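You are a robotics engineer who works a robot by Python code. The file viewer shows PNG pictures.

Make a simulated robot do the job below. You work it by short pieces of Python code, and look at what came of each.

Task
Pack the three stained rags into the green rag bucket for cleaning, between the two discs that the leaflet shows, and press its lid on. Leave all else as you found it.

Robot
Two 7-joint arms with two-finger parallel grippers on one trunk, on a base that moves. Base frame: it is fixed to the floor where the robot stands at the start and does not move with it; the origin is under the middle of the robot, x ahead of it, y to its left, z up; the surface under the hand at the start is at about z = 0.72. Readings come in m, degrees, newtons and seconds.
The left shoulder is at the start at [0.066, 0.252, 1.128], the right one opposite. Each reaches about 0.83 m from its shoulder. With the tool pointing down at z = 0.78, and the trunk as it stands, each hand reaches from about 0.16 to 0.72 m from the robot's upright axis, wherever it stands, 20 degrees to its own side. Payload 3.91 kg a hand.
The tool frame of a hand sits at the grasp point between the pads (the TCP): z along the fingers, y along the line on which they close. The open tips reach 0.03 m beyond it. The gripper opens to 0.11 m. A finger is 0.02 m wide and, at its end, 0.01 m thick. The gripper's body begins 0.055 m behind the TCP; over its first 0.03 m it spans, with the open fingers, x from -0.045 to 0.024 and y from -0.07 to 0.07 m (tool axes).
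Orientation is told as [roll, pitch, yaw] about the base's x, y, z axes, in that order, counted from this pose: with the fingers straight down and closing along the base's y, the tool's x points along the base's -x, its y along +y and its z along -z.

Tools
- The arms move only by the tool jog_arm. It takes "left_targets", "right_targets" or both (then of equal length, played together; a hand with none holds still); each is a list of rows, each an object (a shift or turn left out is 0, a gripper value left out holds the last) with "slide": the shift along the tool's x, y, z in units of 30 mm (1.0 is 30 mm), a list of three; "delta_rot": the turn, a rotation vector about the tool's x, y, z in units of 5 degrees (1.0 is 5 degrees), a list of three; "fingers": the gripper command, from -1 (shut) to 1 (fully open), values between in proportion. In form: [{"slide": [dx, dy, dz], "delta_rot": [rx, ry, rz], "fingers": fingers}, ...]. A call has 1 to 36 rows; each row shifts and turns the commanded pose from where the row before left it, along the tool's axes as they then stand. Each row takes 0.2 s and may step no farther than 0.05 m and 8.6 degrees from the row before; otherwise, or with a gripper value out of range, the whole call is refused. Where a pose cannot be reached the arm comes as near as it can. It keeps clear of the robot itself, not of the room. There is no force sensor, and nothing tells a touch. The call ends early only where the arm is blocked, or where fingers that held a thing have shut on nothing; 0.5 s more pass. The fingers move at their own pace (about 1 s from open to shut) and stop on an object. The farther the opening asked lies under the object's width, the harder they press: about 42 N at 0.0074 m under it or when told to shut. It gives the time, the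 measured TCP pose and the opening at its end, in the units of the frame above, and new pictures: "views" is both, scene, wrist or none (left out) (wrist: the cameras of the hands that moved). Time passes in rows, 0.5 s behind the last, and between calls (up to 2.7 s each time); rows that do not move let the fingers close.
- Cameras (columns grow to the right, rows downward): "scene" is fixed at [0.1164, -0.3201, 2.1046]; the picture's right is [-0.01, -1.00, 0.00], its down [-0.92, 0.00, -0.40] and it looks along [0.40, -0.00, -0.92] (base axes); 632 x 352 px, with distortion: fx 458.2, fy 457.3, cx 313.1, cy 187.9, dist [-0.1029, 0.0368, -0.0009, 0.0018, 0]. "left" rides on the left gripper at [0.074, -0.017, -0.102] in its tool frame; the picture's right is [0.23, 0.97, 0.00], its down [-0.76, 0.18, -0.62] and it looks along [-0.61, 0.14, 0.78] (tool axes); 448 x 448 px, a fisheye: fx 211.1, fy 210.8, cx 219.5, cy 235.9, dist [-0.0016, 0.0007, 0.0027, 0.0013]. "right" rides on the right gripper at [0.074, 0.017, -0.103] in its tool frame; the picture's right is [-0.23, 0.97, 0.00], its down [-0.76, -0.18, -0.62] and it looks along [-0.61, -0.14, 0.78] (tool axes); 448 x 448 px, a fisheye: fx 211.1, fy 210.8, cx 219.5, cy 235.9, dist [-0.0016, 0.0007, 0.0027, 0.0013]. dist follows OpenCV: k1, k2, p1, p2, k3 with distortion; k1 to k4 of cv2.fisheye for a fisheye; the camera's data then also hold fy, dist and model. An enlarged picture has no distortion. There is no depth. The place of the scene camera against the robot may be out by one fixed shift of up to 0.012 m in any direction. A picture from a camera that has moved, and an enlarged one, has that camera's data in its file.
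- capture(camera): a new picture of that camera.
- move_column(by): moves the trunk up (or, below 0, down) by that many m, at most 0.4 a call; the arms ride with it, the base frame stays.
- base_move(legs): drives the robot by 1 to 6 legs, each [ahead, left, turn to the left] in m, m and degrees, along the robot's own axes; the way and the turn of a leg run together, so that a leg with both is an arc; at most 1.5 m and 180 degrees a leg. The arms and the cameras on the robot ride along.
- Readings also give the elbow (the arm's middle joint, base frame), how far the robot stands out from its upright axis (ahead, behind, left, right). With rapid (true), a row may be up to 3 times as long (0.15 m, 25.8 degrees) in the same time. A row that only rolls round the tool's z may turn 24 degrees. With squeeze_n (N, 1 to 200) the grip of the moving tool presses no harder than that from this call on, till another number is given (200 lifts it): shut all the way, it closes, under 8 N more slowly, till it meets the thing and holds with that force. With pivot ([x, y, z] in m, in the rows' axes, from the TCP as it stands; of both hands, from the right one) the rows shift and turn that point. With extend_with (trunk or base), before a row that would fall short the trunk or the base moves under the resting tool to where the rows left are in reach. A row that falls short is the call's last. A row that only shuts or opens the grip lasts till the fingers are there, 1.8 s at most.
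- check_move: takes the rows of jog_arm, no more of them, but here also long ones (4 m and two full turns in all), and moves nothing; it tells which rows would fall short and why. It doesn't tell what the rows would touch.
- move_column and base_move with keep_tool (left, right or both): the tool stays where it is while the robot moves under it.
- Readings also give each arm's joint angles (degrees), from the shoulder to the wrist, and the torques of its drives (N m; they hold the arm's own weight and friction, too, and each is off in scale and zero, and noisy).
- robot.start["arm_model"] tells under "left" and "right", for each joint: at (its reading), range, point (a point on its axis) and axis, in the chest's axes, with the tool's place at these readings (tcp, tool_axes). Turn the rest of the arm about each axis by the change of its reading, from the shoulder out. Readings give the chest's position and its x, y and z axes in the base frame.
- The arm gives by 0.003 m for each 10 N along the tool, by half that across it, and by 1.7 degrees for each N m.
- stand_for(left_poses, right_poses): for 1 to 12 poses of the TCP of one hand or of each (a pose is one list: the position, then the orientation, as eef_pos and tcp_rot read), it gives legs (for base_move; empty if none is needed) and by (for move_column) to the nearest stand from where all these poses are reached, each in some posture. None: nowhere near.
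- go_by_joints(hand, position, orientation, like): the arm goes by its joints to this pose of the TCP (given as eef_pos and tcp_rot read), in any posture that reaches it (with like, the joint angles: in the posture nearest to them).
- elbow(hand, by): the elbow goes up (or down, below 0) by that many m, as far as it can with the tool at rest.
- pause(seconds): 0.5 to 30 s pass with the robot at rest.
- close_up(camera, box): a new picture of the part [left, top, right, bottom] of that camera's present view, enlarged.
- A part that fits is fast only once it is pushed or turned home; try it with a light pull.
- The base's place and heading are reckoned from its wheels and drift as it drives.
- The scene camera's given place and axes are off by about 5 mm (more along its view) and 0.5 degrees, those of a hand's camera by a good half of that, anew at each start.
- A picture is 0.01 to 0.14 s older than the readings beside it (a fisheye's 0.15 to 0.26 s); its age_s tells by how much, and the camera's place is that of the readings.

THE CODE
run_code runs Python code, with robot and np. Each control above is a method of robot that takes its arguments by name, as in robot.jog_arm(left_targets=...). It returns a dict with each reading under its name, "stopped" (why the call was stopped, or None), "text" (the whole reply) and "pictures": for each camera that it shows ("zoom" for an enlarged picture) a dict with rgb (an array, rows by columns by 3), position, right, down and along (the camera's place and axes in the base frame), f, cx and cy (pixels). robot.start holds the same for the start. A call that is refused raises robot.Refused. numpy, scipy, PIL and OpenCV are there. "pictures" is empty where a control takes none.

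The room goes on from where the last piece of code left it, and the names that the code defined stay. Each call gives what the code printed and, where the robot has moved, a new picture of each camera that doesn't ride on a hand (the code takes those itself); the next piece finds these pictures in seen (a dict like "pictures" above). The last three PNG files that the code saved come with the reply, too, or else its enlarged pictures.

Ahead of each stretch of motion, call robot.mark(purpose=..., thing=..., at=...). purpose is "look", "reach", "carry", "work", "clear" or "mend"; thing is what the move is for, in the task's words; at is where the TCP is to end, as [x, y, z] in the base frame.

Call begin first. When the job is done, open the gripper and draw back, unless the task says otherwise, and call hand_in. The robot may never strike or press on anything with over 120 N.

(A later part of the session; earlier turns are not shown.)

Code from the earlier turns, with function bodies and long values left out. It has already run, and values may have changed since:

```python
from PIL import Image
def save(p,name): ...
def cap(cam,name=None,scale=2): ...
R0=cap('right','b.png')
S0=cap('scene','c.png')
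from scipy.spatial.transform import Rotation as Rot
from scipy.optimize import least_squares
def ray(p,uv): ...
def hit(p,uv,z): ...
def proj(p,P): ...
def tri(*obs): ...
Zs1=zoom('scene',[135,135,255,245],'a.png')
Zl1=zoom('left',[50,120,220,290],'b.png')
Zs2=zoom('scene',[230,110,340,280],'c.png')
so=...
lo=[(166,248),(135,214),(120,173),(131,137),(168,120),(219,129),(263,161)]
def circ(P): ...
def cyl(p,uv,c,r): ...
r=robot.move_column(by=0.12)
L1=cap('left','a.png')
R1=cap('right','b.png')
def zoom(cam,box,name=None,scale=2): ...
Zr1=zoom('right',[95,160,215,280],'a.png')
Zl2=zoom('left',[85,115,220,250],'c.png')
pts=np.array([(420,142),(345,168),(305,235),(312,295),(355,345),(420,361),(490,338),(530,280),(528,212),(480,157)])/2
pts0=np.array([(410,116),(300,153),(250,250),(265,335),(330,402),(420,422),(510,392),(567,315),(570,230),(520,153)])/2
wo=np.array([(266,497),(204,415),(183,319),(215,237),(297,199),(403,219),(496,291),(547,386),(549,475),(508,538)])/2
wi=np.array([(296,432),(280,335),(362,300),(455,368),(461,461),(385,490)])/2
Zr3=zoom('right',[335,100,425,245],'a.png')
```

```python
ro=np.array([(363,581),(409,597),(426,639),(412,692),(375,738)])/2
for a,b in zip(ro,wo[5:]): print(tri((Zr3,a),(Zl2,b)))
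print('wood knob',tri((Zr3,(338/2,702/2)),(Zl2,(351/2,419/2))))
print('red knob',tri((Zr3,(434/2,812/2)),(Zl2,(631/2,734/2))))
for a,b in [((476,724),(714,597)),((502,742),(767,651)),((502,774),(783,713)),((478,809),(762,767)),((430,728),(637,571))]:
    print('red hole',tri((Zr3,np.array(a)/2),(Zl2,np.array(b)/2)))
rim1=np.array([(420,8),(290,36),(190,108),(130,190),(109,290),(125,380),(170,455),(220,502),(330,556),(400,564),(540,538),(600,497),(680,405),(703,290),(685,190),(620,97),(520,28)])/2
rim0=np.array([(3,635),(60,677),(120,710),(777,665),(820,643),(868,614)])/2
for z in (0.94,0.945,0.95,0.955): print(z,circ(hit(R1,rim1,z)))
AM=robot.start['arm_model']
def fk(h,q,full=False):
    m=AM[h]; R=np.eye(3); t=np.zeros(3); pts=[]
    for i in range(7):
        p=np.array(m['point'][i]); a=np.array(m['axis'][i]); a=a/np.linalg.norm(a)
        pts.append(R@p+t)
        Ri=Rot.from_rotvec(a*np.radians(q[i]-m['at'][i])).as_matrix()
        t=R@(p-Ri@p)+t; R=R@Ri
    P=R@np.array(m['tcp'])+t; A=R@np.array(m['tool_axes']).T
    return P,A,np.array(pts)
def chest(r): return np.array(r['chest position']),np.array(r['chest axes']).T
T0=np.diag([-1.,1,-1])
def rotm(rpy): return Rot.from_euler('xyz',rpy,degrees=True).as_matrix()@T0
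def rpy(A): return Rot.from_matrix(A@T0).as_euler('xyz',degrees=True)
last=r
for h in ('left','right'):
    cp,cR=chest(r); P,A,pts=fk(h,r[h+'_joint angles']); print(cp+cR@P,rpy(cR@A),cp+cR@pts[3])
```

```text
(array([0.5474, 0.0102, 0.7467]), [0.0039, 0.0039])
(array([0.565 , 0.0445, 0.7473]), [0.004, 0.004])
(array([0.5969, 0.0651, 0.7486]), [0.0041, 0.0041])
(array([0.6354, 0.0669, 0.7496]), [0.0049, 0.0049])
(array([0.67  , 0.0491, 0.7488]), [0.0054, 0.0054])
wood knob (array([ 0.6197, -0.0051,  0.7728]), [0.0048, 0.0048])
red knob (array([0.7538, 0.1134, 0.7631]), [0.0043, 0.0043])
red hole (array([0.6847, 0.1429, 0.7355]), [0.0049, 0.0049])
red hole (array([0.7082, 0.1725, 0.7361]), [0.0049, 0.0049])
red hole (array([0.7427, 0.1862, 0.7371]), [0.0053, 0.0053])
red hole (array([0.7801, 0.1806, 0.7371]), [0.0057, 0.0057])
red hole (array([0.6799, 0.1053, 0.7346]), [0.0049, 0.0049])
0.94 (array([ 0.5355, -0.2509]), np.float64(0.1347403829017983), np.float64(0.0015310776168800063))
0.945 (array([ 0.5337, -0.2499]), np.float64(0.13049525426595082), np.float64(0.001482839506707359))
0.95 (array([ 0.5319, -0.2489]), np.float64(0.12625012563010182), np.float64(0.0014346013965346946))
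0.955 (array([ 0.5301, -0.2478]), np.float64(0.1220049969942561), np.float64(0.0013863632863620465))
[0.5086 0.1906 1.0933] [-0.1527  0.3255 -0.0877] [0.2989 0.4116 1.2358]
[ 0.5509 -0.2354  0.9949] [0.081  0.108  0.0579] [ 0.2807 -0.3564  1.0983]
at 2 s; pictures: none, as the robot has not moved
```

```python
from scipy.interpolate import PchipInterpolator
from scipy.spatial.transform import Slerp
Ssc=cap('scene')
Zs_lid=zoom('scene',[245,110,340,190]); Zs_disc=zoom('scene',[135,135,255,245])
def pose(h,r=None):
    r=r or last; return np.array(r[h+'_eef_pos'],float),rotm(r[h+'_tcp_rot'])
def path(P0,A0,wps,v=0.04,w=7.5,n=None,blend=0.04):
    """wps: list of (pos, A or None). rounded polyline, eased"""
    Ps=[np.array(P0,float)]; As=[A0]
    for p,a in wps: Ps.append(np.array(p,float)); As.append(As[-1] if a is None else (rotm(a) if np.ndim(a)==1 else a))
    Rs=Rot.from_matrix(np.array(As))
    L=[max(np.linalg.norm(Ps[i+1]-Ps[i])/v,np.degrees((Rs[i].inv()*Rs[i+1]).magnitude())/w,1e-4) for i in range(len(wps))]
    s=np.r_[0,np.cumsum(L)]; sl=Slerp(s,Rs); Ps=np.array(Ps)
    f=lambda u: np.array([np.interp(u,s,Ps[:,k]) for k in range(3)]).T
    if n is None: n=int(np.ceil(s[-1]))+2
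    vel=np.ones(n)
    if n>=5: vel[[0,-1]]=1/3; vel[[1,-2]]=2/3
    elif n>=3: vel[[0,-1]]=.5
    u=np.cumsum(vel)/vel.sum()*s[-1]; out=[]
    for x in u:
        x=min(x,s[-1]); b=min(blend/v,x,s[-1]-x)
        out.append((f(np.linspace(x-b,x+b,21)).mean(0),sl(x).as_matrix()))
    return out
def torows(P0,A0,pl,fingers=None):
    rows=[];P,A=P0,A0
    for i,(p,a) in enumerate(pl):
        row={'slide':(A.T@(p-P)/0.03).tolist(),'delta_rot':(np.degrees(Rot.from_matrix(A.T@a).as_rotvec())/5).tolist()}
        if fingers is not None:
            fv=fingers(i/(max(len(pl)-1,1))) if callable(fingers) else fingers
            if fv is not None: row['fingers']=float(fv)
        rows.append(row);P,A=p,a
    return rows
def gap(g): return g/0.055-1
def plan(h,wps,fingers=None,start=None,**k):
    P0,A0=start or pose(h); return torows(P0,A0,path(P0,A0,wps,**k),fingers)
def show(r,hs=('left','right')):
    print('t',r['time'],'stopped',r['stopped'],'chest',r['chest position'],'base',r['robot x, y, heading'])
    for h in hs: print(h,r[h+'_eef_pos'],r[h+'_tcp_rot'],'gap',r[h+'_finger_gap'],'elbow',r[h+'_elbow'],'\n   q',r[h+'_joint angles'],'tau',r[h+'_joint torques'])
def jog(left=None,right=None,**k):
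    global last
    a={}
    if left: a['left_targets']=left
    if right: a['right_targets']=right
    if left and right:
        n=max(len(left),len(right))
        for key in a: a[key]=a[key]+[{'slide':[0,0,0]}]*(n-len(a[key]))
    r=robot.jog_arm(**a,**k); last=r; show(r,[h for h in ('left','right') if h+'_targets' in a]); return r
def mv(h,wps,fingers=None,jk={},**k): return jog(**{h:plan(h,wps,fingers,**k)},**jk)
P,A=pose('right')
robot.mark(purpose='clear',thing='green rag bucket',at=(P+[0,0,0.04]).tolist())
mv('right',[(P+[0,0,0.04],None)])
robot.mark(purpose='reach',thing='wooden disc and rags',at=[0.726,-0.2,1.093])
last=robot.base_move(legs=[[0.213,-0.057,-30]]); print(last['text'])
L2=cap('left','a.png'); R2=cap('right','b.png')
```

```text
t 3.3 stopped None chest [-0.0139, -0.0001, 1.2603] base [0.0021, -0.0018, 0.1]
right [0.5495, -0.2358, 1.0361] [0.1, 0.0, 0.0] gap 0.1102 elbow [0.2883, -0.3731, 1.1322] 
   q [69.6, 24.7, -44.0, 74.6, 54.2, -111.5, 32.3] tau [19.82, 1.68, 5.99, 4.17, 0.16, -0.01, -0.03]
time: 5.7
left_eef_pos: [0.7187, -0.201, 1.0948]
left_tcp_rot: [-0.2, 0.2, -30.5]
left_finger_gap: 0.11
left_joint angles: [92.2, 33.7, -77.0, 86.7, -95.0, 99.6, -127.9]
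left_joint torques: [19.83, -0.19, 8.89, 0.74, -0.1, -0.1, -0.07]
left_elbow: [0.6522, 0.0959, 1.2362]
right_eef_pos: [0.5391, -0.5905, 1.0371]
right_tcp_rot: [0.1, -0.1, -30.5]
right_finger_gap: 0.1102
right_joint angles: [69.7, 24.6, -44.0, 74.5, 54.2, -111.5, 32.3]
right_joint torques: [19.74, 1.76, 5.62, 4.41, 0.14, 0.0, 0.0]
right_elbow: [0.2507, -0.5783, 1.1288]
trunk travel left (down, up): [-0.511, 0.003]
robot x, y, heading: [0.1825, -0.1075, -30.6]
stands out: [0.601, 0.28, 0.487, 0.452]
chest position: [0.1718, -0.1018, 1.2597]
chest axes: [[0.8539, -0.503, -0.1337], [0.5076, 0.8616, -0.0002], [0.1153, -0.0677, 0.991]]
at 6 s; pictures: scene, a.png, b.png
```

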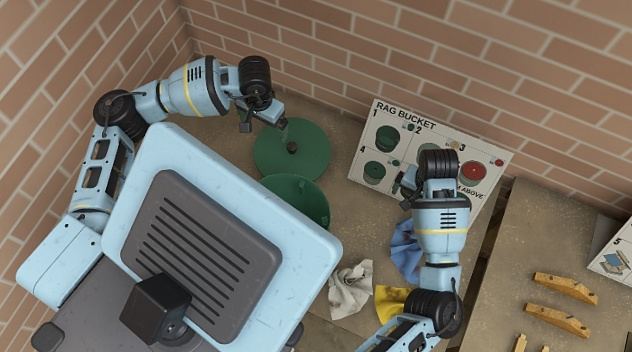

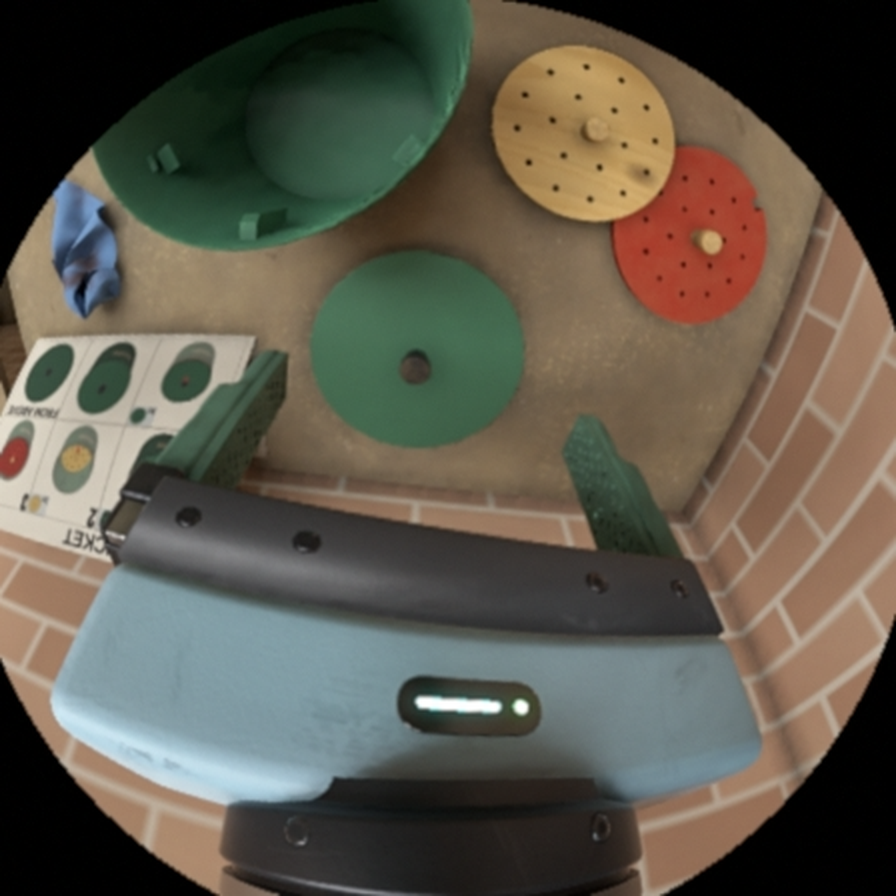

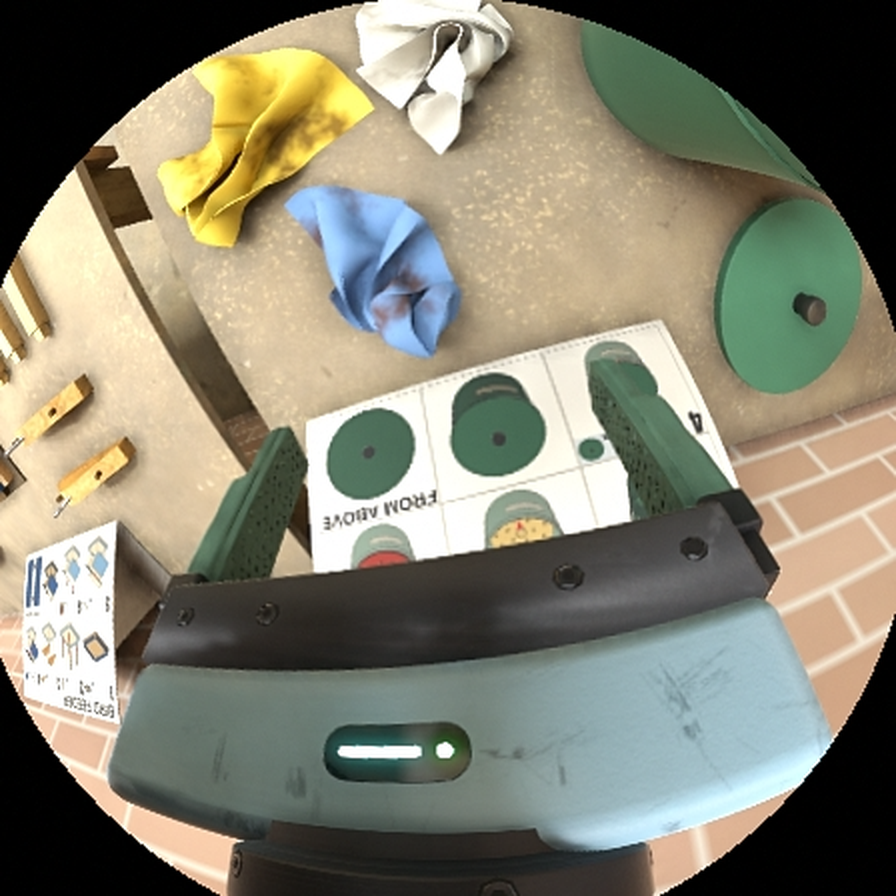

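```python
r2=last
Zl3=zoom('left',[235,15,395,170],'a.png')
Zl4=zoom('left',[70,20,245,135],'b.png')
Zl5=zoom('left',[148,115,268,235])
Zs5=zoom('scene',[310,245,400,330],'c.png')
Zr4=zoom('right',[90,30,260,190]); Zr5=zoom('right',[350,90,435,200])
for z in (Zl3,Zl4,Zl5): print(z['f'],z['cx'],z['cy'])
```

```text
216.5 -16.6 464.2
191.6 410.6 410.6
665.8 268.9 450.7
at 6 s; pictures: a.png, b.png, c.png
```

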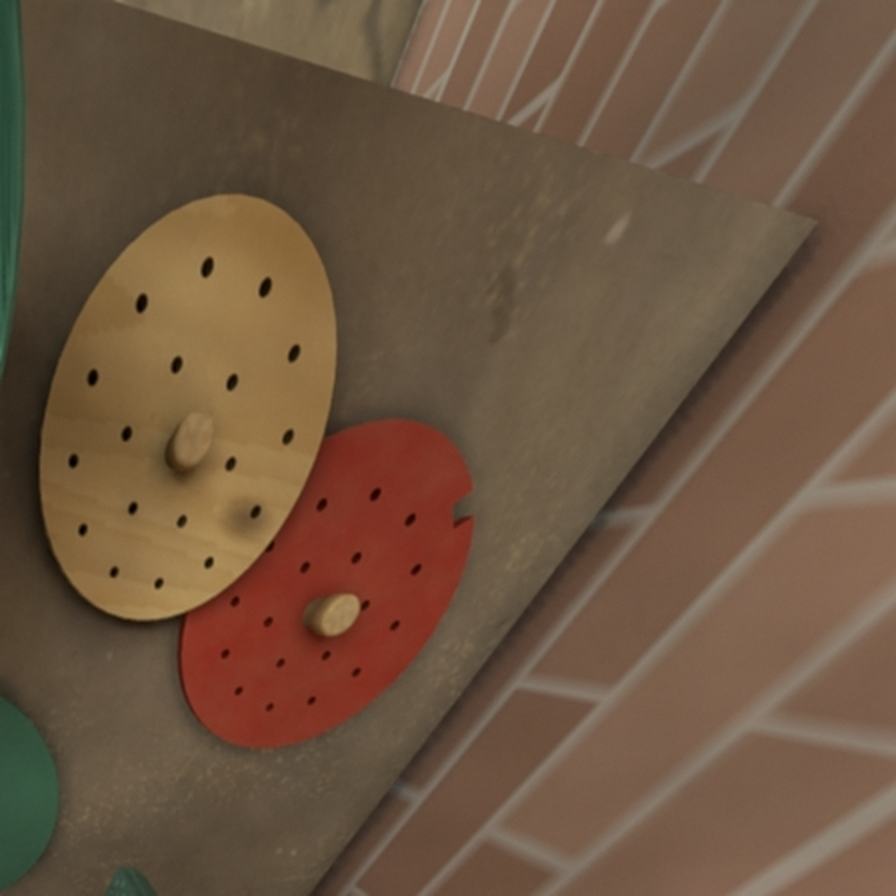

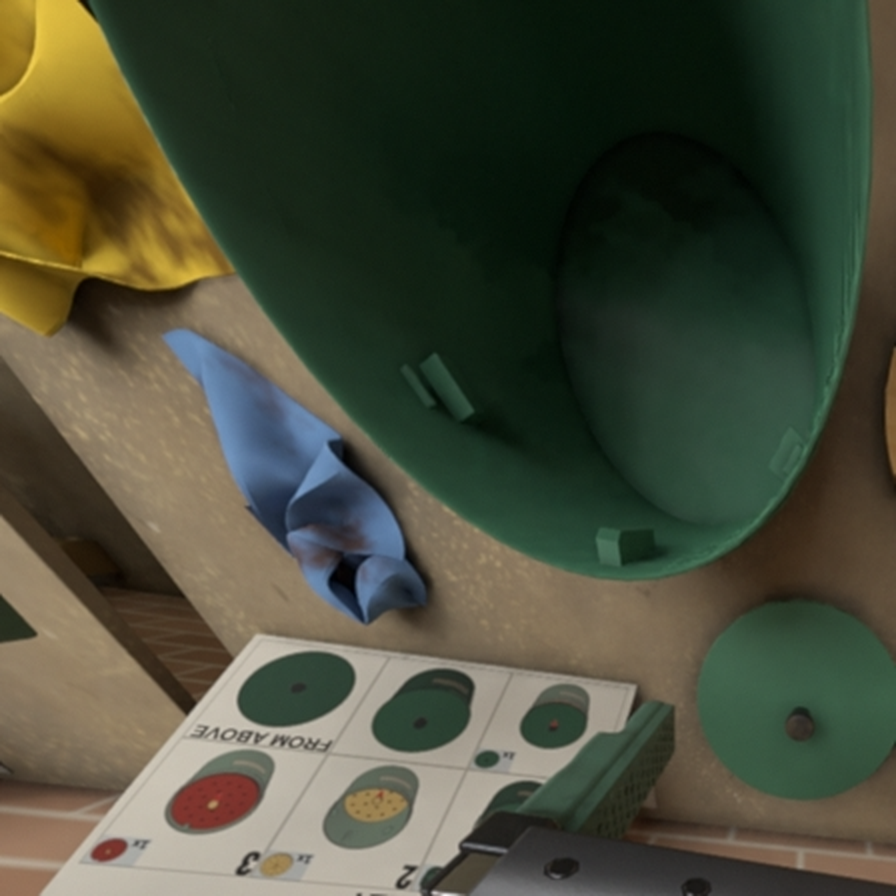

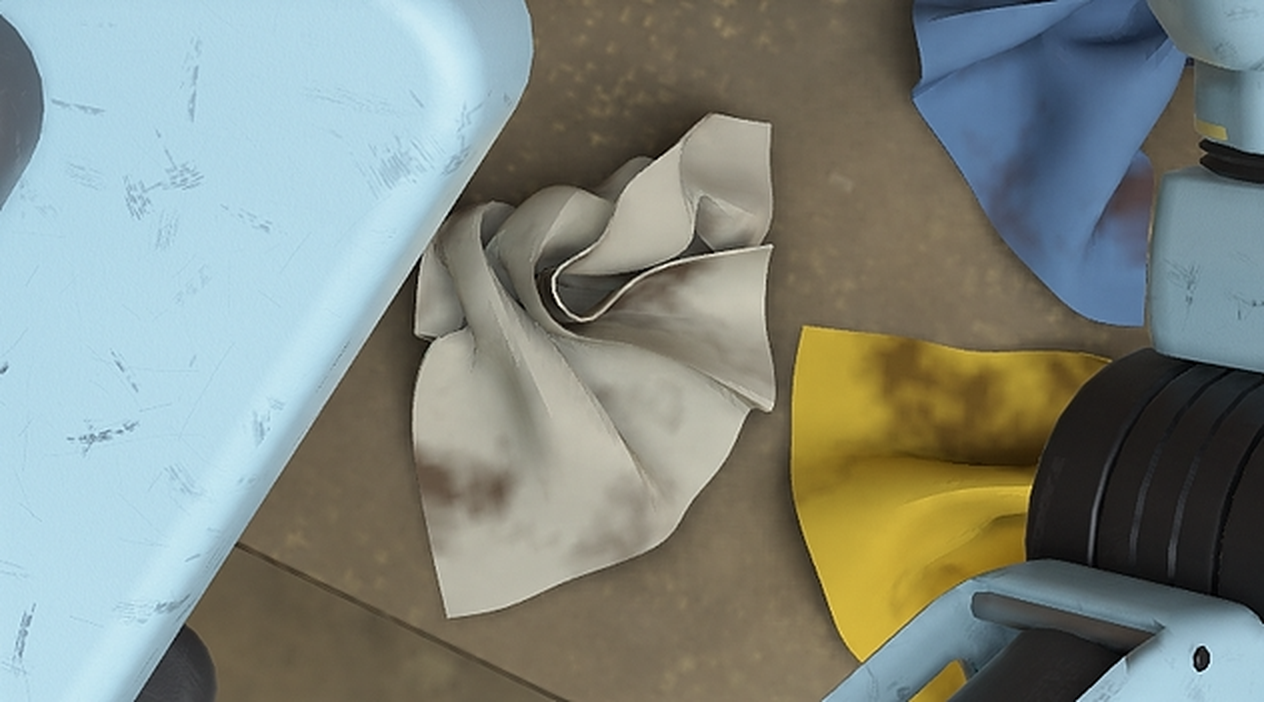

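```python
def refine_holes(p,uvs,rad=4):
    g=np.asarray(p['rgb']).astype(float)[...,0]; out=[]
    for u,v in uvs:
        for _ in range(3):
            x0,y0=int(round(u)),int(round(v)); w=g[max(y0-rad,0):y0+rad+1,max(x0-rad,0):x0+rad+1]
            hi=np.percentile(w,85); ww=np.clip((hi+w.min())/2+0.15*(hi-w.min())-w,0,None)
            yy,xx=np.mgrid[:w.shape[0],:w.shape[1]]; u=(ww*xx).sum()/ww.sum()+max(x0-rad,0); v=(ww*yy).sum()/ww.sum()+max(y0-rad,0)
        out.append((u,v))
    return np.array(out)
OBS=[]  # (view, cam, pre, pic, name, uv, sigma px)
def add(view,cam,pre,pic,names,uvs,s=0.6):
    for n,uv in zip(names,uvs): OBS.append((view,cam,pre,pic,n,np.array(uv,float),s))
WO=lambda idx:[('wo',i%12) for i in idx]; RO=lambda idx:[('ro',i%12) for i in idx]
add('S','scene',1,Zs1,WO(range(12)),refine_holes(Zs1,so,6))
add('L0','left',1,Zl1,WO(range(2,9)),refine_holes(Zl1,lo,8))
add('L1','left',1,Zl2,WO(range(2,12)),refine_holes(Zl2,wo,8))
add('R1','right',1,Zr3,WO(range(7,13)),refine_holes(Zr3,np.r_[ro,[[165,384]]],5))
l3=np.array([(209,563),(159,583),(114,572),(83,529),(73,460),(93,377),(142,302),(207,267),(265,287),(294,353),(288,437),(255,512)])/2
add('L2','left',0,Zl3,WO(range(12)),refine_holes(Zl3,l3,6))
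# red outer holes, clockwise from above; index0 = scene (196,122)
rs=[(196,122),(206,89),(232,63),(268,51),(304,57),(330,77),(340,108),(332,142),None,(268,181),(231,176),(205,154)]
idx=[i for i in range(12) if rs[i] and i!=7]
add('S','scene',1,Zs1,RO(idx),refine_holes(Zs1,[rs[i] for i in idx],5))
add('L1','left',1,Zl2,RO([9,10,11,0,1,2,3,4,5,6,7]),refine_holes(Zl2,np.array([(637,571),(714,597),(767,651),(783,713),(762,767),(712,801),(647,809),(580,790),(526,746),(499,686),(510,626)])/2,5))
add('R1','right',1,Zr3,RO([9,10,11,0,1,2,3]),refine_holes(Zr3,np.array([(430,728),(476,724),(502,742),(502,774),(478,809),(440,838),(399,855)])/2,4))
add('L2','left',0,Zl3,RO([9,10,11,0,1,2,3,4,5,6,7]),refine_holes(Zl3,np.array([(322,504),(375,494),(410,519),(416,569),(395,625),(356,672),(312,700),(270,707),(239,691),(225,654),(235,601)])/2,5))
add('S','scene',1,Zs1,[('wk',0),('rk',0)],[(365,225),(260,103)],1.2)
add('L0','left',1,Zl1,[('wk',0)],[(199,217)],1.2)
add('L1','left',1,Zl2,[('wk',0),('rk',0)],np.array([(351,419),(631,734)])/2,1.2)
add('R1','right',1,Zr3,[('wk',0),('rk',0)],np.array([(338,702),(434,812)])/2,1.2)
add('L2','left',0,Zl3,[('wk',0),('rk',0)],np.array([(194,439),(342,615)])/2,1.2)
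add('S','scene',1,Zs2,['lidknob'],[(329.5,74)],1)
add('L1','left',1,L1,['lidknob'],[(113/2,441/2)],1)
add('L2','left',0,L2,['lidknob'],[(415/2,370/2)],0.7)
add('R2','right',0,R2,['lidknob'],[(814/2,312/2)],0.7)
add('S','scene',1,Zs5,['ycorner'],[(804/2,326/2)],1.5)
add('R2','right',0,R2,['ycorner'],[(374/2,108/2)],0.7)
add('L2','left',0,Zl4,['leafA','leafB'],np.array([(258,634),(636,684)])/2,0.7)
add('R2','right',0,R2,['leafA','leafB'],np.array([(307,420),(662,320)])/2,0.7)
add('S','scene',1,S0,['leafA','leafB'],np.array([(936,458),(696,355)])/2,0.7)
add('L2','left',0,Zl3,['corner'],[(818/2,220/2)],1);add('R1','right',1,Zr3,['corner'],[(852/2,570/2)],1);add('L1','left',1,L1,['corner'],[(557/2,380/2)],1)
add('L2','left',0,Zl4,['lugA1','lugA2','ribT1','ribT2'],np.array([(435,354),(474,410),(614,530),(618,565)])/2,1.5)
add('R1','right',1,Zr1,['lugA1','lugA2'],np.array([(196,158),(280,284)])/2,1.5)
OBS=[o for o in OBS if o[4] not in('ribT1','ribT2')]
def adj(pic,mount,noise,drift=None):
    M=np.array([pic['right'],pic['down'],pic['along']]).T; o=np.array(pic['position'],float)
    o=o+M@mount[:3]+noise[:3]; M=Rot.from_rotvec(noise[3:]).as_matrix()@M@Rot.from_rotvec(mount[3:]).as_matrix()
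    if drift is not None:
        Rz=Rot.from_rotvec([0,0,drift[2]]).as_matrix(); b=np.array([0.18,-0.11,0]); o=Rz@(o-b)+b+[drift[0],drift[1],0]; M=Rz@M
    q=dict(pic); q.update(position=o,right=M[:,0],down=M[:,1],along=M[:,2]); return q
def BA(OBS,verbose=True):
    d=np.radians; par={}
    par['left']=(np.zeros(6),np.r_[[.003]*3,[d(.3)]*3]); par['right']=par['left']; par['scene']=(np.zeros(6),np.r_[[.008,.008,.012],[d(.5)]*3])
    par['drift']=(np.zeros(3),np.array([.005,.005,d(.5)]))
    for o in OBS:
        par['v'+o[0]]=(np.zeros(6),np.r_[[.0007]*3,[d(.15)]*3])
        if isinstance(o[4],str) and o[4] not in par: par[o[4]]=(tri(*[(x[3],x[5]) for x in OBS if x[4]==o[4]])[0],np.ones(3))
    par['W']=(np.array([.62,-.005,.745,0,0,d(15),.074,.03]),np.ones(8)); par['R']=(np.array([.755,.113,.735,0,0,d(93),.076,.03]),np.r_[1,1,1,.002,.002,1,1,1])
    keys=list(par); x0=np.concatenate([par[k][0] for k in keys]); sg=np.concatenate([par[k][1] for k in keys]); ix=np.cumsum([0]+[len(par[k][0]) for k in keys])
    un=lambda x:{k:x[ix[i]:ix[i+1]] for i,k in enumerate(keys)}
    groups={}
    for o in OBS: groups.setdefault((o[0],id(o[3])),[]).append(o)
    def pt(X,n):
        if isinstance(n,str): return X[n]
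        D=X['W' if n[0][0]=='w' else 'R']; a=D[5]-n[1]*np.pi/6
        l=np.array([0,0,D[7]]) if n[0][1]=='k' else np.array([np.cos(a),np.sin(a),0])*D[6]
        w=np.array([D[3],D[4],0]); c=np.cross(w,l)
        return D[:3]+l+c+np.cross(w,c)/2
    def res(x):
        X=un(x); out=[(x-x0)/sg]
        for g in groups.values():
            o=g[0]; q=adj(o[3],X[o[1]],X['v'+o[0]],X['drift'] if o[2] else None)
            out.append(((proj(q,[pt(X,k[4]) for k in g]).reshape(-1,2)-[k[5] for k in g])/np.array([k[6] for k in g])[:,None]).ravel())
        return np.concatenate(out)
    s=least_squares(res,x0,x_scale=np.minimum(sg,.01),loss='soft_l1',f_scale=2,max_nfev=25); X=un(s.x); E=un(np.sqrt(np.diag(np.linalg.inv(s.jac.T@s.jac))))
    if verbose:
        for k in keys: print(k,X[k],'+-',E[k][:3])
        print('rms',np.sqrt(np.mean(s.fun[len(x0):]**2)),np.abs(s.fun).max())
    return X
X=BA(OBS)
```

```text
left [ 0.0001  0.0023 -0.0035 -0.0062 -0.0003 -0.0022] +- [0.0026 0.0025 0.0026]
right [-0.0003 -0.0026  0.0021  0.0007 -0.0045  0.0025] +- [0.0024 0.0025 0.0026]
scene [-0.003  -0.0025  0.0165 -0.0063  0.0061 -0.0108] +- [0.005  0.0054 0.0077]
drift [-0.0023 -0.0005 -0.0089] +- [0.0022 0.0028 0.0031]
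vS [ 0.      0.     -0.     -0.0008  0.0005  0.0006] +- [0.0007 0.0007 0.0007]
vL0 [ 0.0001  0.0002 -0.0002  0.0023  0.0001  0.0002] +- [0.0006 0.0007 0.0007]
vL1 [ 0.     -0.0001  0.0009 -0.0013 -0.0028  0.0004] +- [0.0006 0.0006 0.0008]
vR1 [-0.0002 -0.0001 -0.0002 -0.0013  0.0016 -0.0008] +- [0.0007 0.0007 0.0007]
vL2 [-0.0002  0.     -0.0003 -0.0003  0.0013 -0.0002] +- [0.0007 0.0007 0.0007]
lidknob [ 0.8335 -0.2653  0.7612] +- [0.0041 0.003  0.005 ]
vR2 [ 0.0002 -0.      0.0001  0.0001 -0.0016 -0.0003] +- [0.0007 0.0007 0.0007]
ycorner [ 0.3848 -0.524   0.7177] +- [0.0031 0.003  0.0065]
leafA [ 0.5573 -0.8239  0.7278] +- [0.0034 0.0052 0.0054]
leafB [ 0.7356 -0.4472  0.727 ] +- [0.0036 0.003  0.0052]
corner [0.636  0.3741 0.7169] +- [0.0042 0.0068 0.0053]
lugA1 [ 0.5223 -0.3561  0.8864] +- [0.0027 0.0031 0.0041]
lugA2 [ 0.5451 -0.3538  0.8878] +- [0.0027 0.0031 0.0041]
W [ 0.621  -0.0136  0.7462 -0.0027 -0.0075  0.2986  0.0749  0.0233] +- [0.0032 0.0035 0.004 ]
R [ 0.7581  0.106   0.7305 -0.0004 -0.0004  1.6797  0.0749  0.0309] +- [0.0038 0.0042 0.0042]
rms 0.8831903392607572 12.248086895394627
at 6 s; pictures: none, as the robot has not moved
```

```python
rows=plan('left',[([0.635,-0.035,1.0],[0,0,-8]),([0.621,-0.0136,0.85],[0,0,0])],fingers=lambda s:gap(0.11-0.045*s))
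c=robot.check_move(left_targets=rows); print(c['text'],len(rows))
if 'every row' in c['text']:
    robot.mark(purpose='reach',thing='wooden disc',at=[0.621,-0.0136,0.78])
    jog(left=rows)
    L3=cap('left','a.png'); Zl6=zoom('left',[130,70,310,250],'b.png')
```

```text
every row is in reach 12
t 8.5 stopped None chest [0.172, -0.1017, 1.2606] base [0.1826, -0.1076, -30.6]
left [0.6234, -0.013, 0.8512] [0.0, 0.0, -0.3] gap 0.0653 elbow [0.5858, 0.2701, 1.1527] 
   q [62.3, 62.4, -88.0, 115.4, -118.4, 71.3, -92.3] tau [10.63, 4.62, 7.38, 2.54, -0.01, -0.12, -0.07]
at 9 s; pictures: scene, a.png, b.png
```

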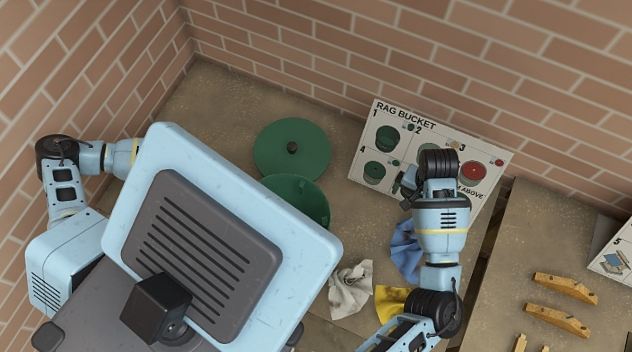

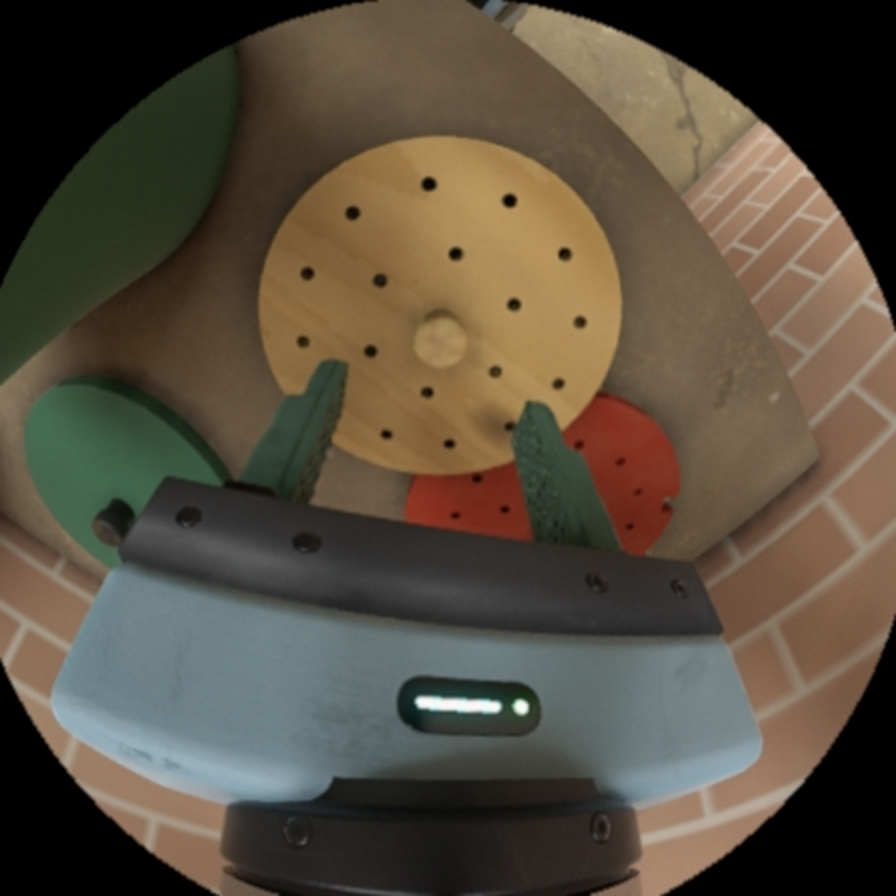

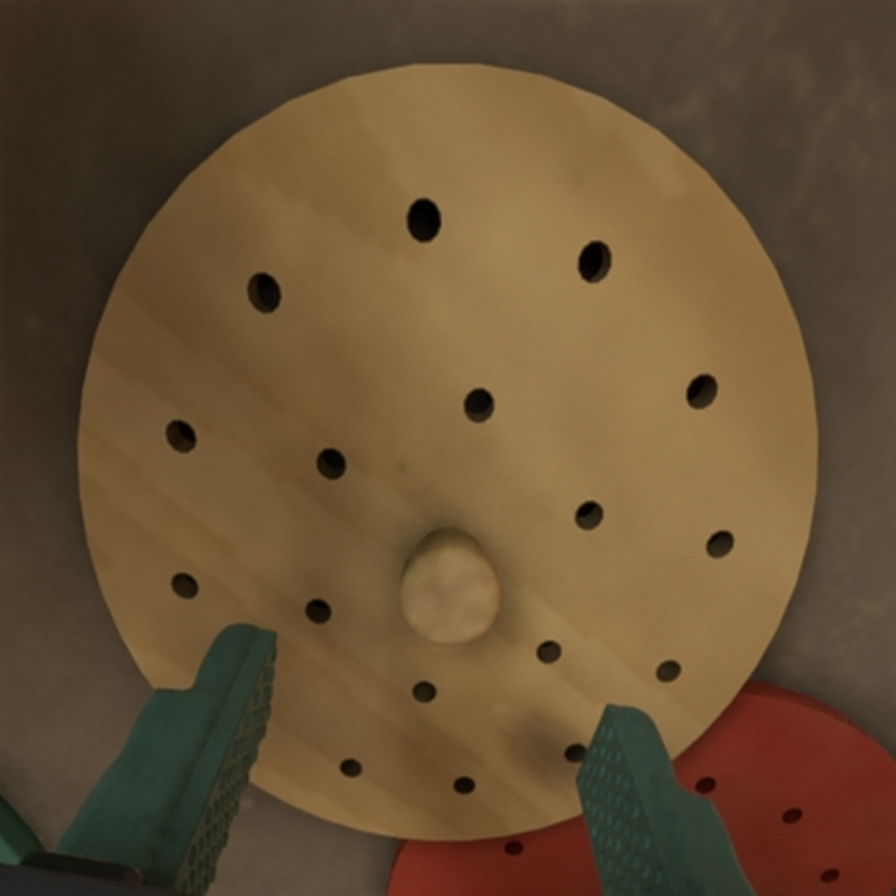

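```python
r3=last
l6=np.array([(464,785),(351,768),(184,586),(181,436),(264,292),(424,220),(595,261),(702,391),(720,544),(668,671)])/2-.25
add('L3','left',0,Zl6,WO([0,1,3,4,5,6,7,8,9,10]),l6)
add('L3','left',0,Zl6,[('wk',0)],[(450/2,597/2)],1)
add('L3','left',0,Zl6,RO([9,10,11,7]),np.array([(706,785),(792,816),(830,875),(514,848)])/2-.25)
add('L3','left',0,L3,['corner','lidknob'],np.array([(820,458),(106,526)])/2,1)
X=BA(OBS)
P,A=pose('left')
tips=np.array([(277,633),(609,704),(576,781),(268,727)])/2
for q in (Zl6,adj(Zl6,X['left'],np.zeros(6))): print((hit(q,tips,P[2]-0.03)-P)@A)
q=adj(Zl6,X['left'],X['vL3'])
print('disc',circ(hit(q,np.array([(448,63),(237,132),(119,273),(78,450),(120,632),(330,820),(460,841),(720,718),(800,565),(818,440),(747,217),(604,98)])/2,X['W'][2])))
```

```text
left [ 0.0004  0.0017 -0.0043 -0.0064  0.0005 -0.0021] +- [0.0021 0.0022 0.0025]
right [-0.0016 -0.003   0.0021  0.0014 -0.0045  0.0024] +- [0.002  0.0024 0.0025]
scene [-0.0012 -0.0022  0.012  -0.0064  0.0061 -0.0107] +- [0.0047 0.0052 0.005 ]
drift [-0.0033  0.0012 -0.0078] +- [0.0015 0.0018 0.0026]
vS [ 0.      0.     -0.     -0.0008  0.0005  0.0006] +- [0.0007 0.0007 0.0007]
vL0 [ 0.0001  0.0002 -0.0003  0.0026  0.0003  0.0003] +- [0.0006 0.0007 0.0007]
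vL1 [ 0.     -0.      0.0009 -0.0016 -0.0027  0.0005] +- [0.0006 0.0006 0.0008]
vR1 [-0.0002 -0.0002 -0.0002 -0.0012  0.0015 -0.0012] +- [0.0007 0.0007 0.0007]
vL2 [-0.0002  0.0002 -0.0004 -0.0001  0.0019 -0.0002] +- [0.0007 0.0007 0.0007]
lidknob [ 0.8322 -0.2652  0.76  ] +- [0.003  0.0026 0.0038]
vR2 [ 0.0002  0.      0.      0.0002 -0.0013  0.    ] +- [0.0007 0.0007 0.0007]
ycorner [ 0.383  -0.5246  0.7162] +- [0.0024 0.0025 0.0059]
leafA [ 0.5563 -0.8256  0.7256] +- [0.0031 0.0043 0.0046]
leafB [ 0.7351 -0.4472  0.7249] +- [0.0029 0.0026 0.0044]
corner [0.6347 0.3775 0.7156] +- [0.0033 0.0044 0.0042]
lugA1 [ 0.521  -0.3557  0.8854] +- [0.0021 0.0025 0.0038]
lugA2 [ 0.5439 -0.3534  0.8868] +- [0.0021 0.0025 0.0038]
vL3 [ 0.0001 -0.0002  0.0001  0.0003 -0.0008 -0.0001] +- [0.0007 0.0007 0.0007]
W [ 0.6198 -0.0118  0.7444 -0.0045 -0.006   0.3002  0.0752  0.0238] +- [0.0023 0.0022 0.003 ]
R [ 0.7574  0.1086  0.7285 -0.0007 -0.0004  1.6808  0.0752  0.0311] +- [0.0027 0.0026 0.0032]
rms 0.8558649393904186 12.429486251216892
[[ 0.0114 -0.0334  0.03  ]
 [ 0.0115  0.031   0.03  ]
 [-0.0072  0.0308  0.03  ]
 [-0.0087 -0.0333  0.03  ]]
[[ 0.0097 -0.0337  0.03  ]
 [ 0.0098  0.033   0.03  ]
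 [-0.0096  0.0329  0.03  ]
 [-0.0113 -0.0336  0.03  ]]
disc (array([ 0.6202, -0.0116]), np.float64(0.09945259832324523), np.float64(0.00034864555873142866))
at 9 s; pictures: none, as the robot has not moved
```

```python
robot.mark(purpose='reach',thing='wooden disc',at=[0.6203,-0.0118,0.779])
mv('left',[([0.6203,-0.0118,0.779],[0,0,0])],fingers=gap(0.05),v=0.03)
jog(left=[{'fingers':-1}])
r4=last
L4=cap('left','a.png'); Zl7=zoom('left',[110,50,340,280],'b.png')
```

```text
t 10.0 stopped None chest [0.1719, -0.1017, 1.2606] base [0.1826, -0.1076, -30.6]
left [0.6197, -0.0129, 0.7777] [0.1, 0.0, 0.2] gap 0.05 elbow [0.5818, 0.2551, 1.1219] 
   q [55.9, 56.9, -90.3, 105.6, -124.1, 63.8, -92.3] tau [10.69, 5.65, 7.13, 3.02, -0.1, -0.03, -0.07]
t 10.8 stopped None chest [0.1719, -0.1016, 1.2606] base [0.1826, -0.1075, -30.6]
left [0.6197, -0.0131, 0.7781] [0.0, 0.0, 0.2] gap 0.0247 elbow [0.5818, 0.2551, 1.1219] 
   q [55.9, 56.9, -90.3, 105.7, -124.1, 63.7, -92.3] tau [10.22, 4.06, 6.67, 2.87, -0.01, -0.63, -0.19]
at 11 s; pictures: scene, a.png, b.png
```

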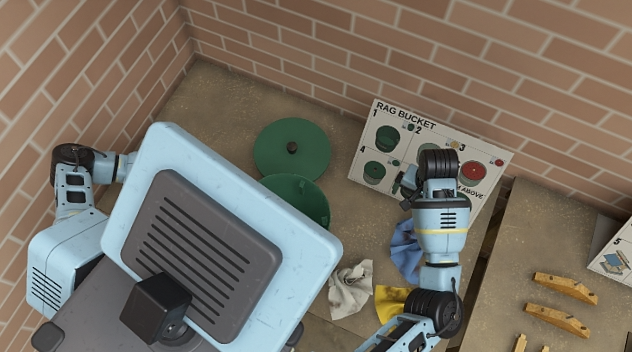

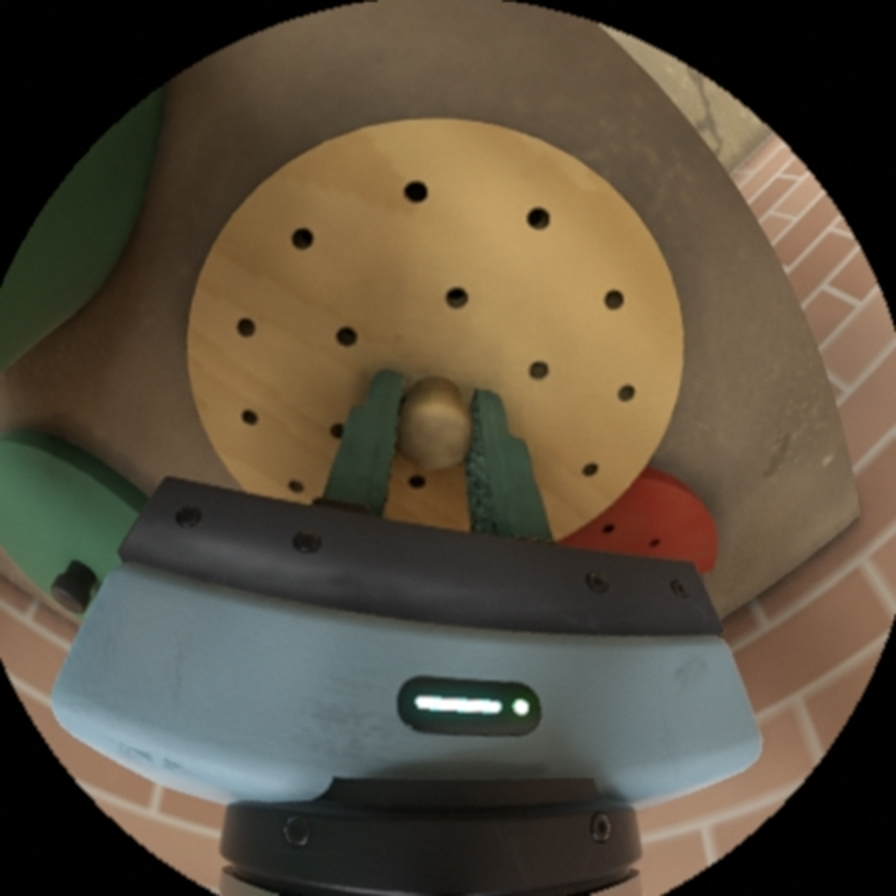

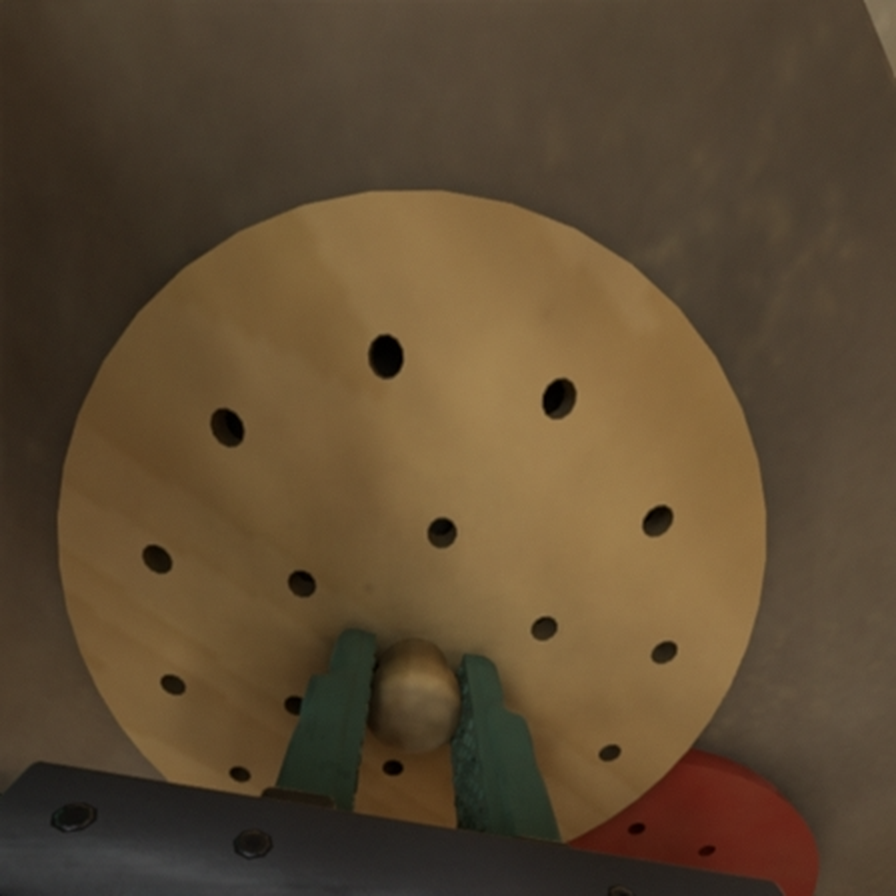

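```python
def disc_in_tool(pic,r,idx,uvs,R=0.0752,a0=0.3,h='left'):
    q=adj(pic,X[h],np.zeros(6)); P,A=pose(h,r)
    def pts(x):
        a=x[5]-np.array(idx)*np.pi/6; return x[:3]+Rot.from_rotvec([x[3],x[4],0]).apply(np.c_[np.cos(a),np.sin(a),0*a]*R)
    s=least_squares(lambda x:(proj(q,pts(x))-uvs).ravel(),np.r_[P-[0,0,.034],0,0,a0]); x=s.x
    print('centre',x[:3],'rel TCP (base axes)',x[:3]-P,'tool',(x[:3]-P)@A,'tilt',np.degrees(x[3:5]),'yaw',np.degrees(x[5]),'rms',np.std(s.fun)); return x
l7=np.array([(239,774),(173,685),(157,559),(227,427),(386,356),(559,398),(658,521),(664,652),(610,752)])/2-.25
disc_in_tool(Zl7,r4,range(2,11),l7)
q=adj(R1,X['right'],X['vR1'],X['drift'])
print('bottom',circ(hit(q,pts if False else np.array([(420,142),(345,168),(305,235),(312,295),(355,345),(420,361),(490,338),(530,280),(528,212),(480,157)])/2,0.723)))
for z in (0.945,0.95,0.955): print('rim R1',z,circ(hit(q,rim1,z)))
print('lugs',hit(q,np.array([(418,101),(469,107),(232,350),(254,381),(527,421),(553,403)])/2,0.886),circ(hit(q,np.array([(418,101),(469,107),(232,350),(254,381),(527,421),(553,403)])/2,0.886)))
q=adj(Zl4,X['left'],X['vL2'])
rimL=np.array([(92,10),(165,160),(235,273),(330,398),(440,502),(550,563),(650,580),(730,557),(790,490),(840,380),(868,230),(868,50)])/2
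for z in (0.945,0.95,0.955): print('rim L2',z,circ(hit(q,rimL,z)))
print('bottom L2',circ(hit(q,np.array([(660,131),(600,155),(563,225),(557,310),(578,410),(630,487),(700,523),(745,175),(790,255)])/2,0.723)))
```

```text
centre [ 0.6197 -0.0147  0.7463] rel TCP (base axes) [-0.     -0.0016 -0.0318] tool [ 0.     -0.0016  0.0318] tilt [-0.2809 -0.4158] yaw 17.48100494746438 rms 0.14138506252135408
bottom (array([ 0.5251, -0.2533]), np.float64(0.10146698854311564), np.float64(0.0007399355482868752))
rim R1 0.945 (array([ 0.5253, -0.2531]), np.float64(0.12719749901169772), np.float64(0.0015007228129550736))
rim R1 0.95 (array([ 0.5235, -0.252 ]), np.float64(0.12295600689190413), np.float64(0.0014506801310265607))
rim R1 0.955 (array([ 0.5217, -0.251 ]), np.float64(0.11871451477210664), np.float64(0.0014006374490980245))
lugs [[ 0.4269 -0.2192  0.886 ]
 [ 0.4352 -0.1979  0.886 ]
 [ 0.5194 -0.3532  0.886 ]
 [ 0.5418 -0.3488  0.886 ]
 [ 0.6083 -0.2015  0.886 ]
 [ 0.5995 -0.1849  0.886 ]] (array([ 0.5217, -0.251 ]), np.float64(0.10089268765632926), np.float64(0.0010673318504763442))
rim L2 0.945 (array([ 0.5216, -0.2535]), np.float64(0.1271694264805762), np.float64(0.0009186127208874966))
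rim L2 0.95 (array([ 0.5241, -0.252 ]), np.float64(0.12468949726612884), np.float64(0.0009006988670128996))
rim L2 0.955 (array([ 0.5265, -0.2506]), np.float64(0.12220956805168394), np.float64(0.0008827850131382963))
bottom L2 (array([ 0.5245, -0.2543]), np.float64(0.10207270465907944), np.float64(0.0010300617784221263))
at 11 s; pictures: none, as the robot has not moved
```

```python
BC=np.array([0.524,-0.253])
P,A=pose('left')
rows=plan('left',[([0.621,-0.008,0.86],None),([0.621,-0.008,1.035],None),([BC[0],BC[1]+0.001,1.035],[0,0,0]),([BC[0],BC[1]+0.001,0.978],None)],v=0.036,blend=0.04)
c=robot.check_move(left_targets=rows); print(c['text'],len(rows))
if 'every row' in c['text']:
    robot.mark(purpose='carry',thing='wooden disc',at=[0.524,-0.252,0.783])
    r5=jog(left=rows)
    L5=cap('left','a.png'); Zl8=zoom('left',[110,50,340,280],'b.png')
```

```text
every row is in reach 19
t 15.0 stopped None chest [0.1717, -0.1017, 1.2609] base [0.1826, -0.1076, -30.6]
left [0.5228, -0.2527, 0.9774] [0.1, 0.0, 0.2] gap 0.0247 elbow [0.6272, 0.04, 1.1608] 
   q [78.7, 22.3, -84.6, 108.4, -107.2, 93.7, -64.7] tau [17.75, -1.78, 9.85, 2.83, 0.01, -0.09, 0.05]
at 15 s; pictures: scene, a.png, b.png
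```

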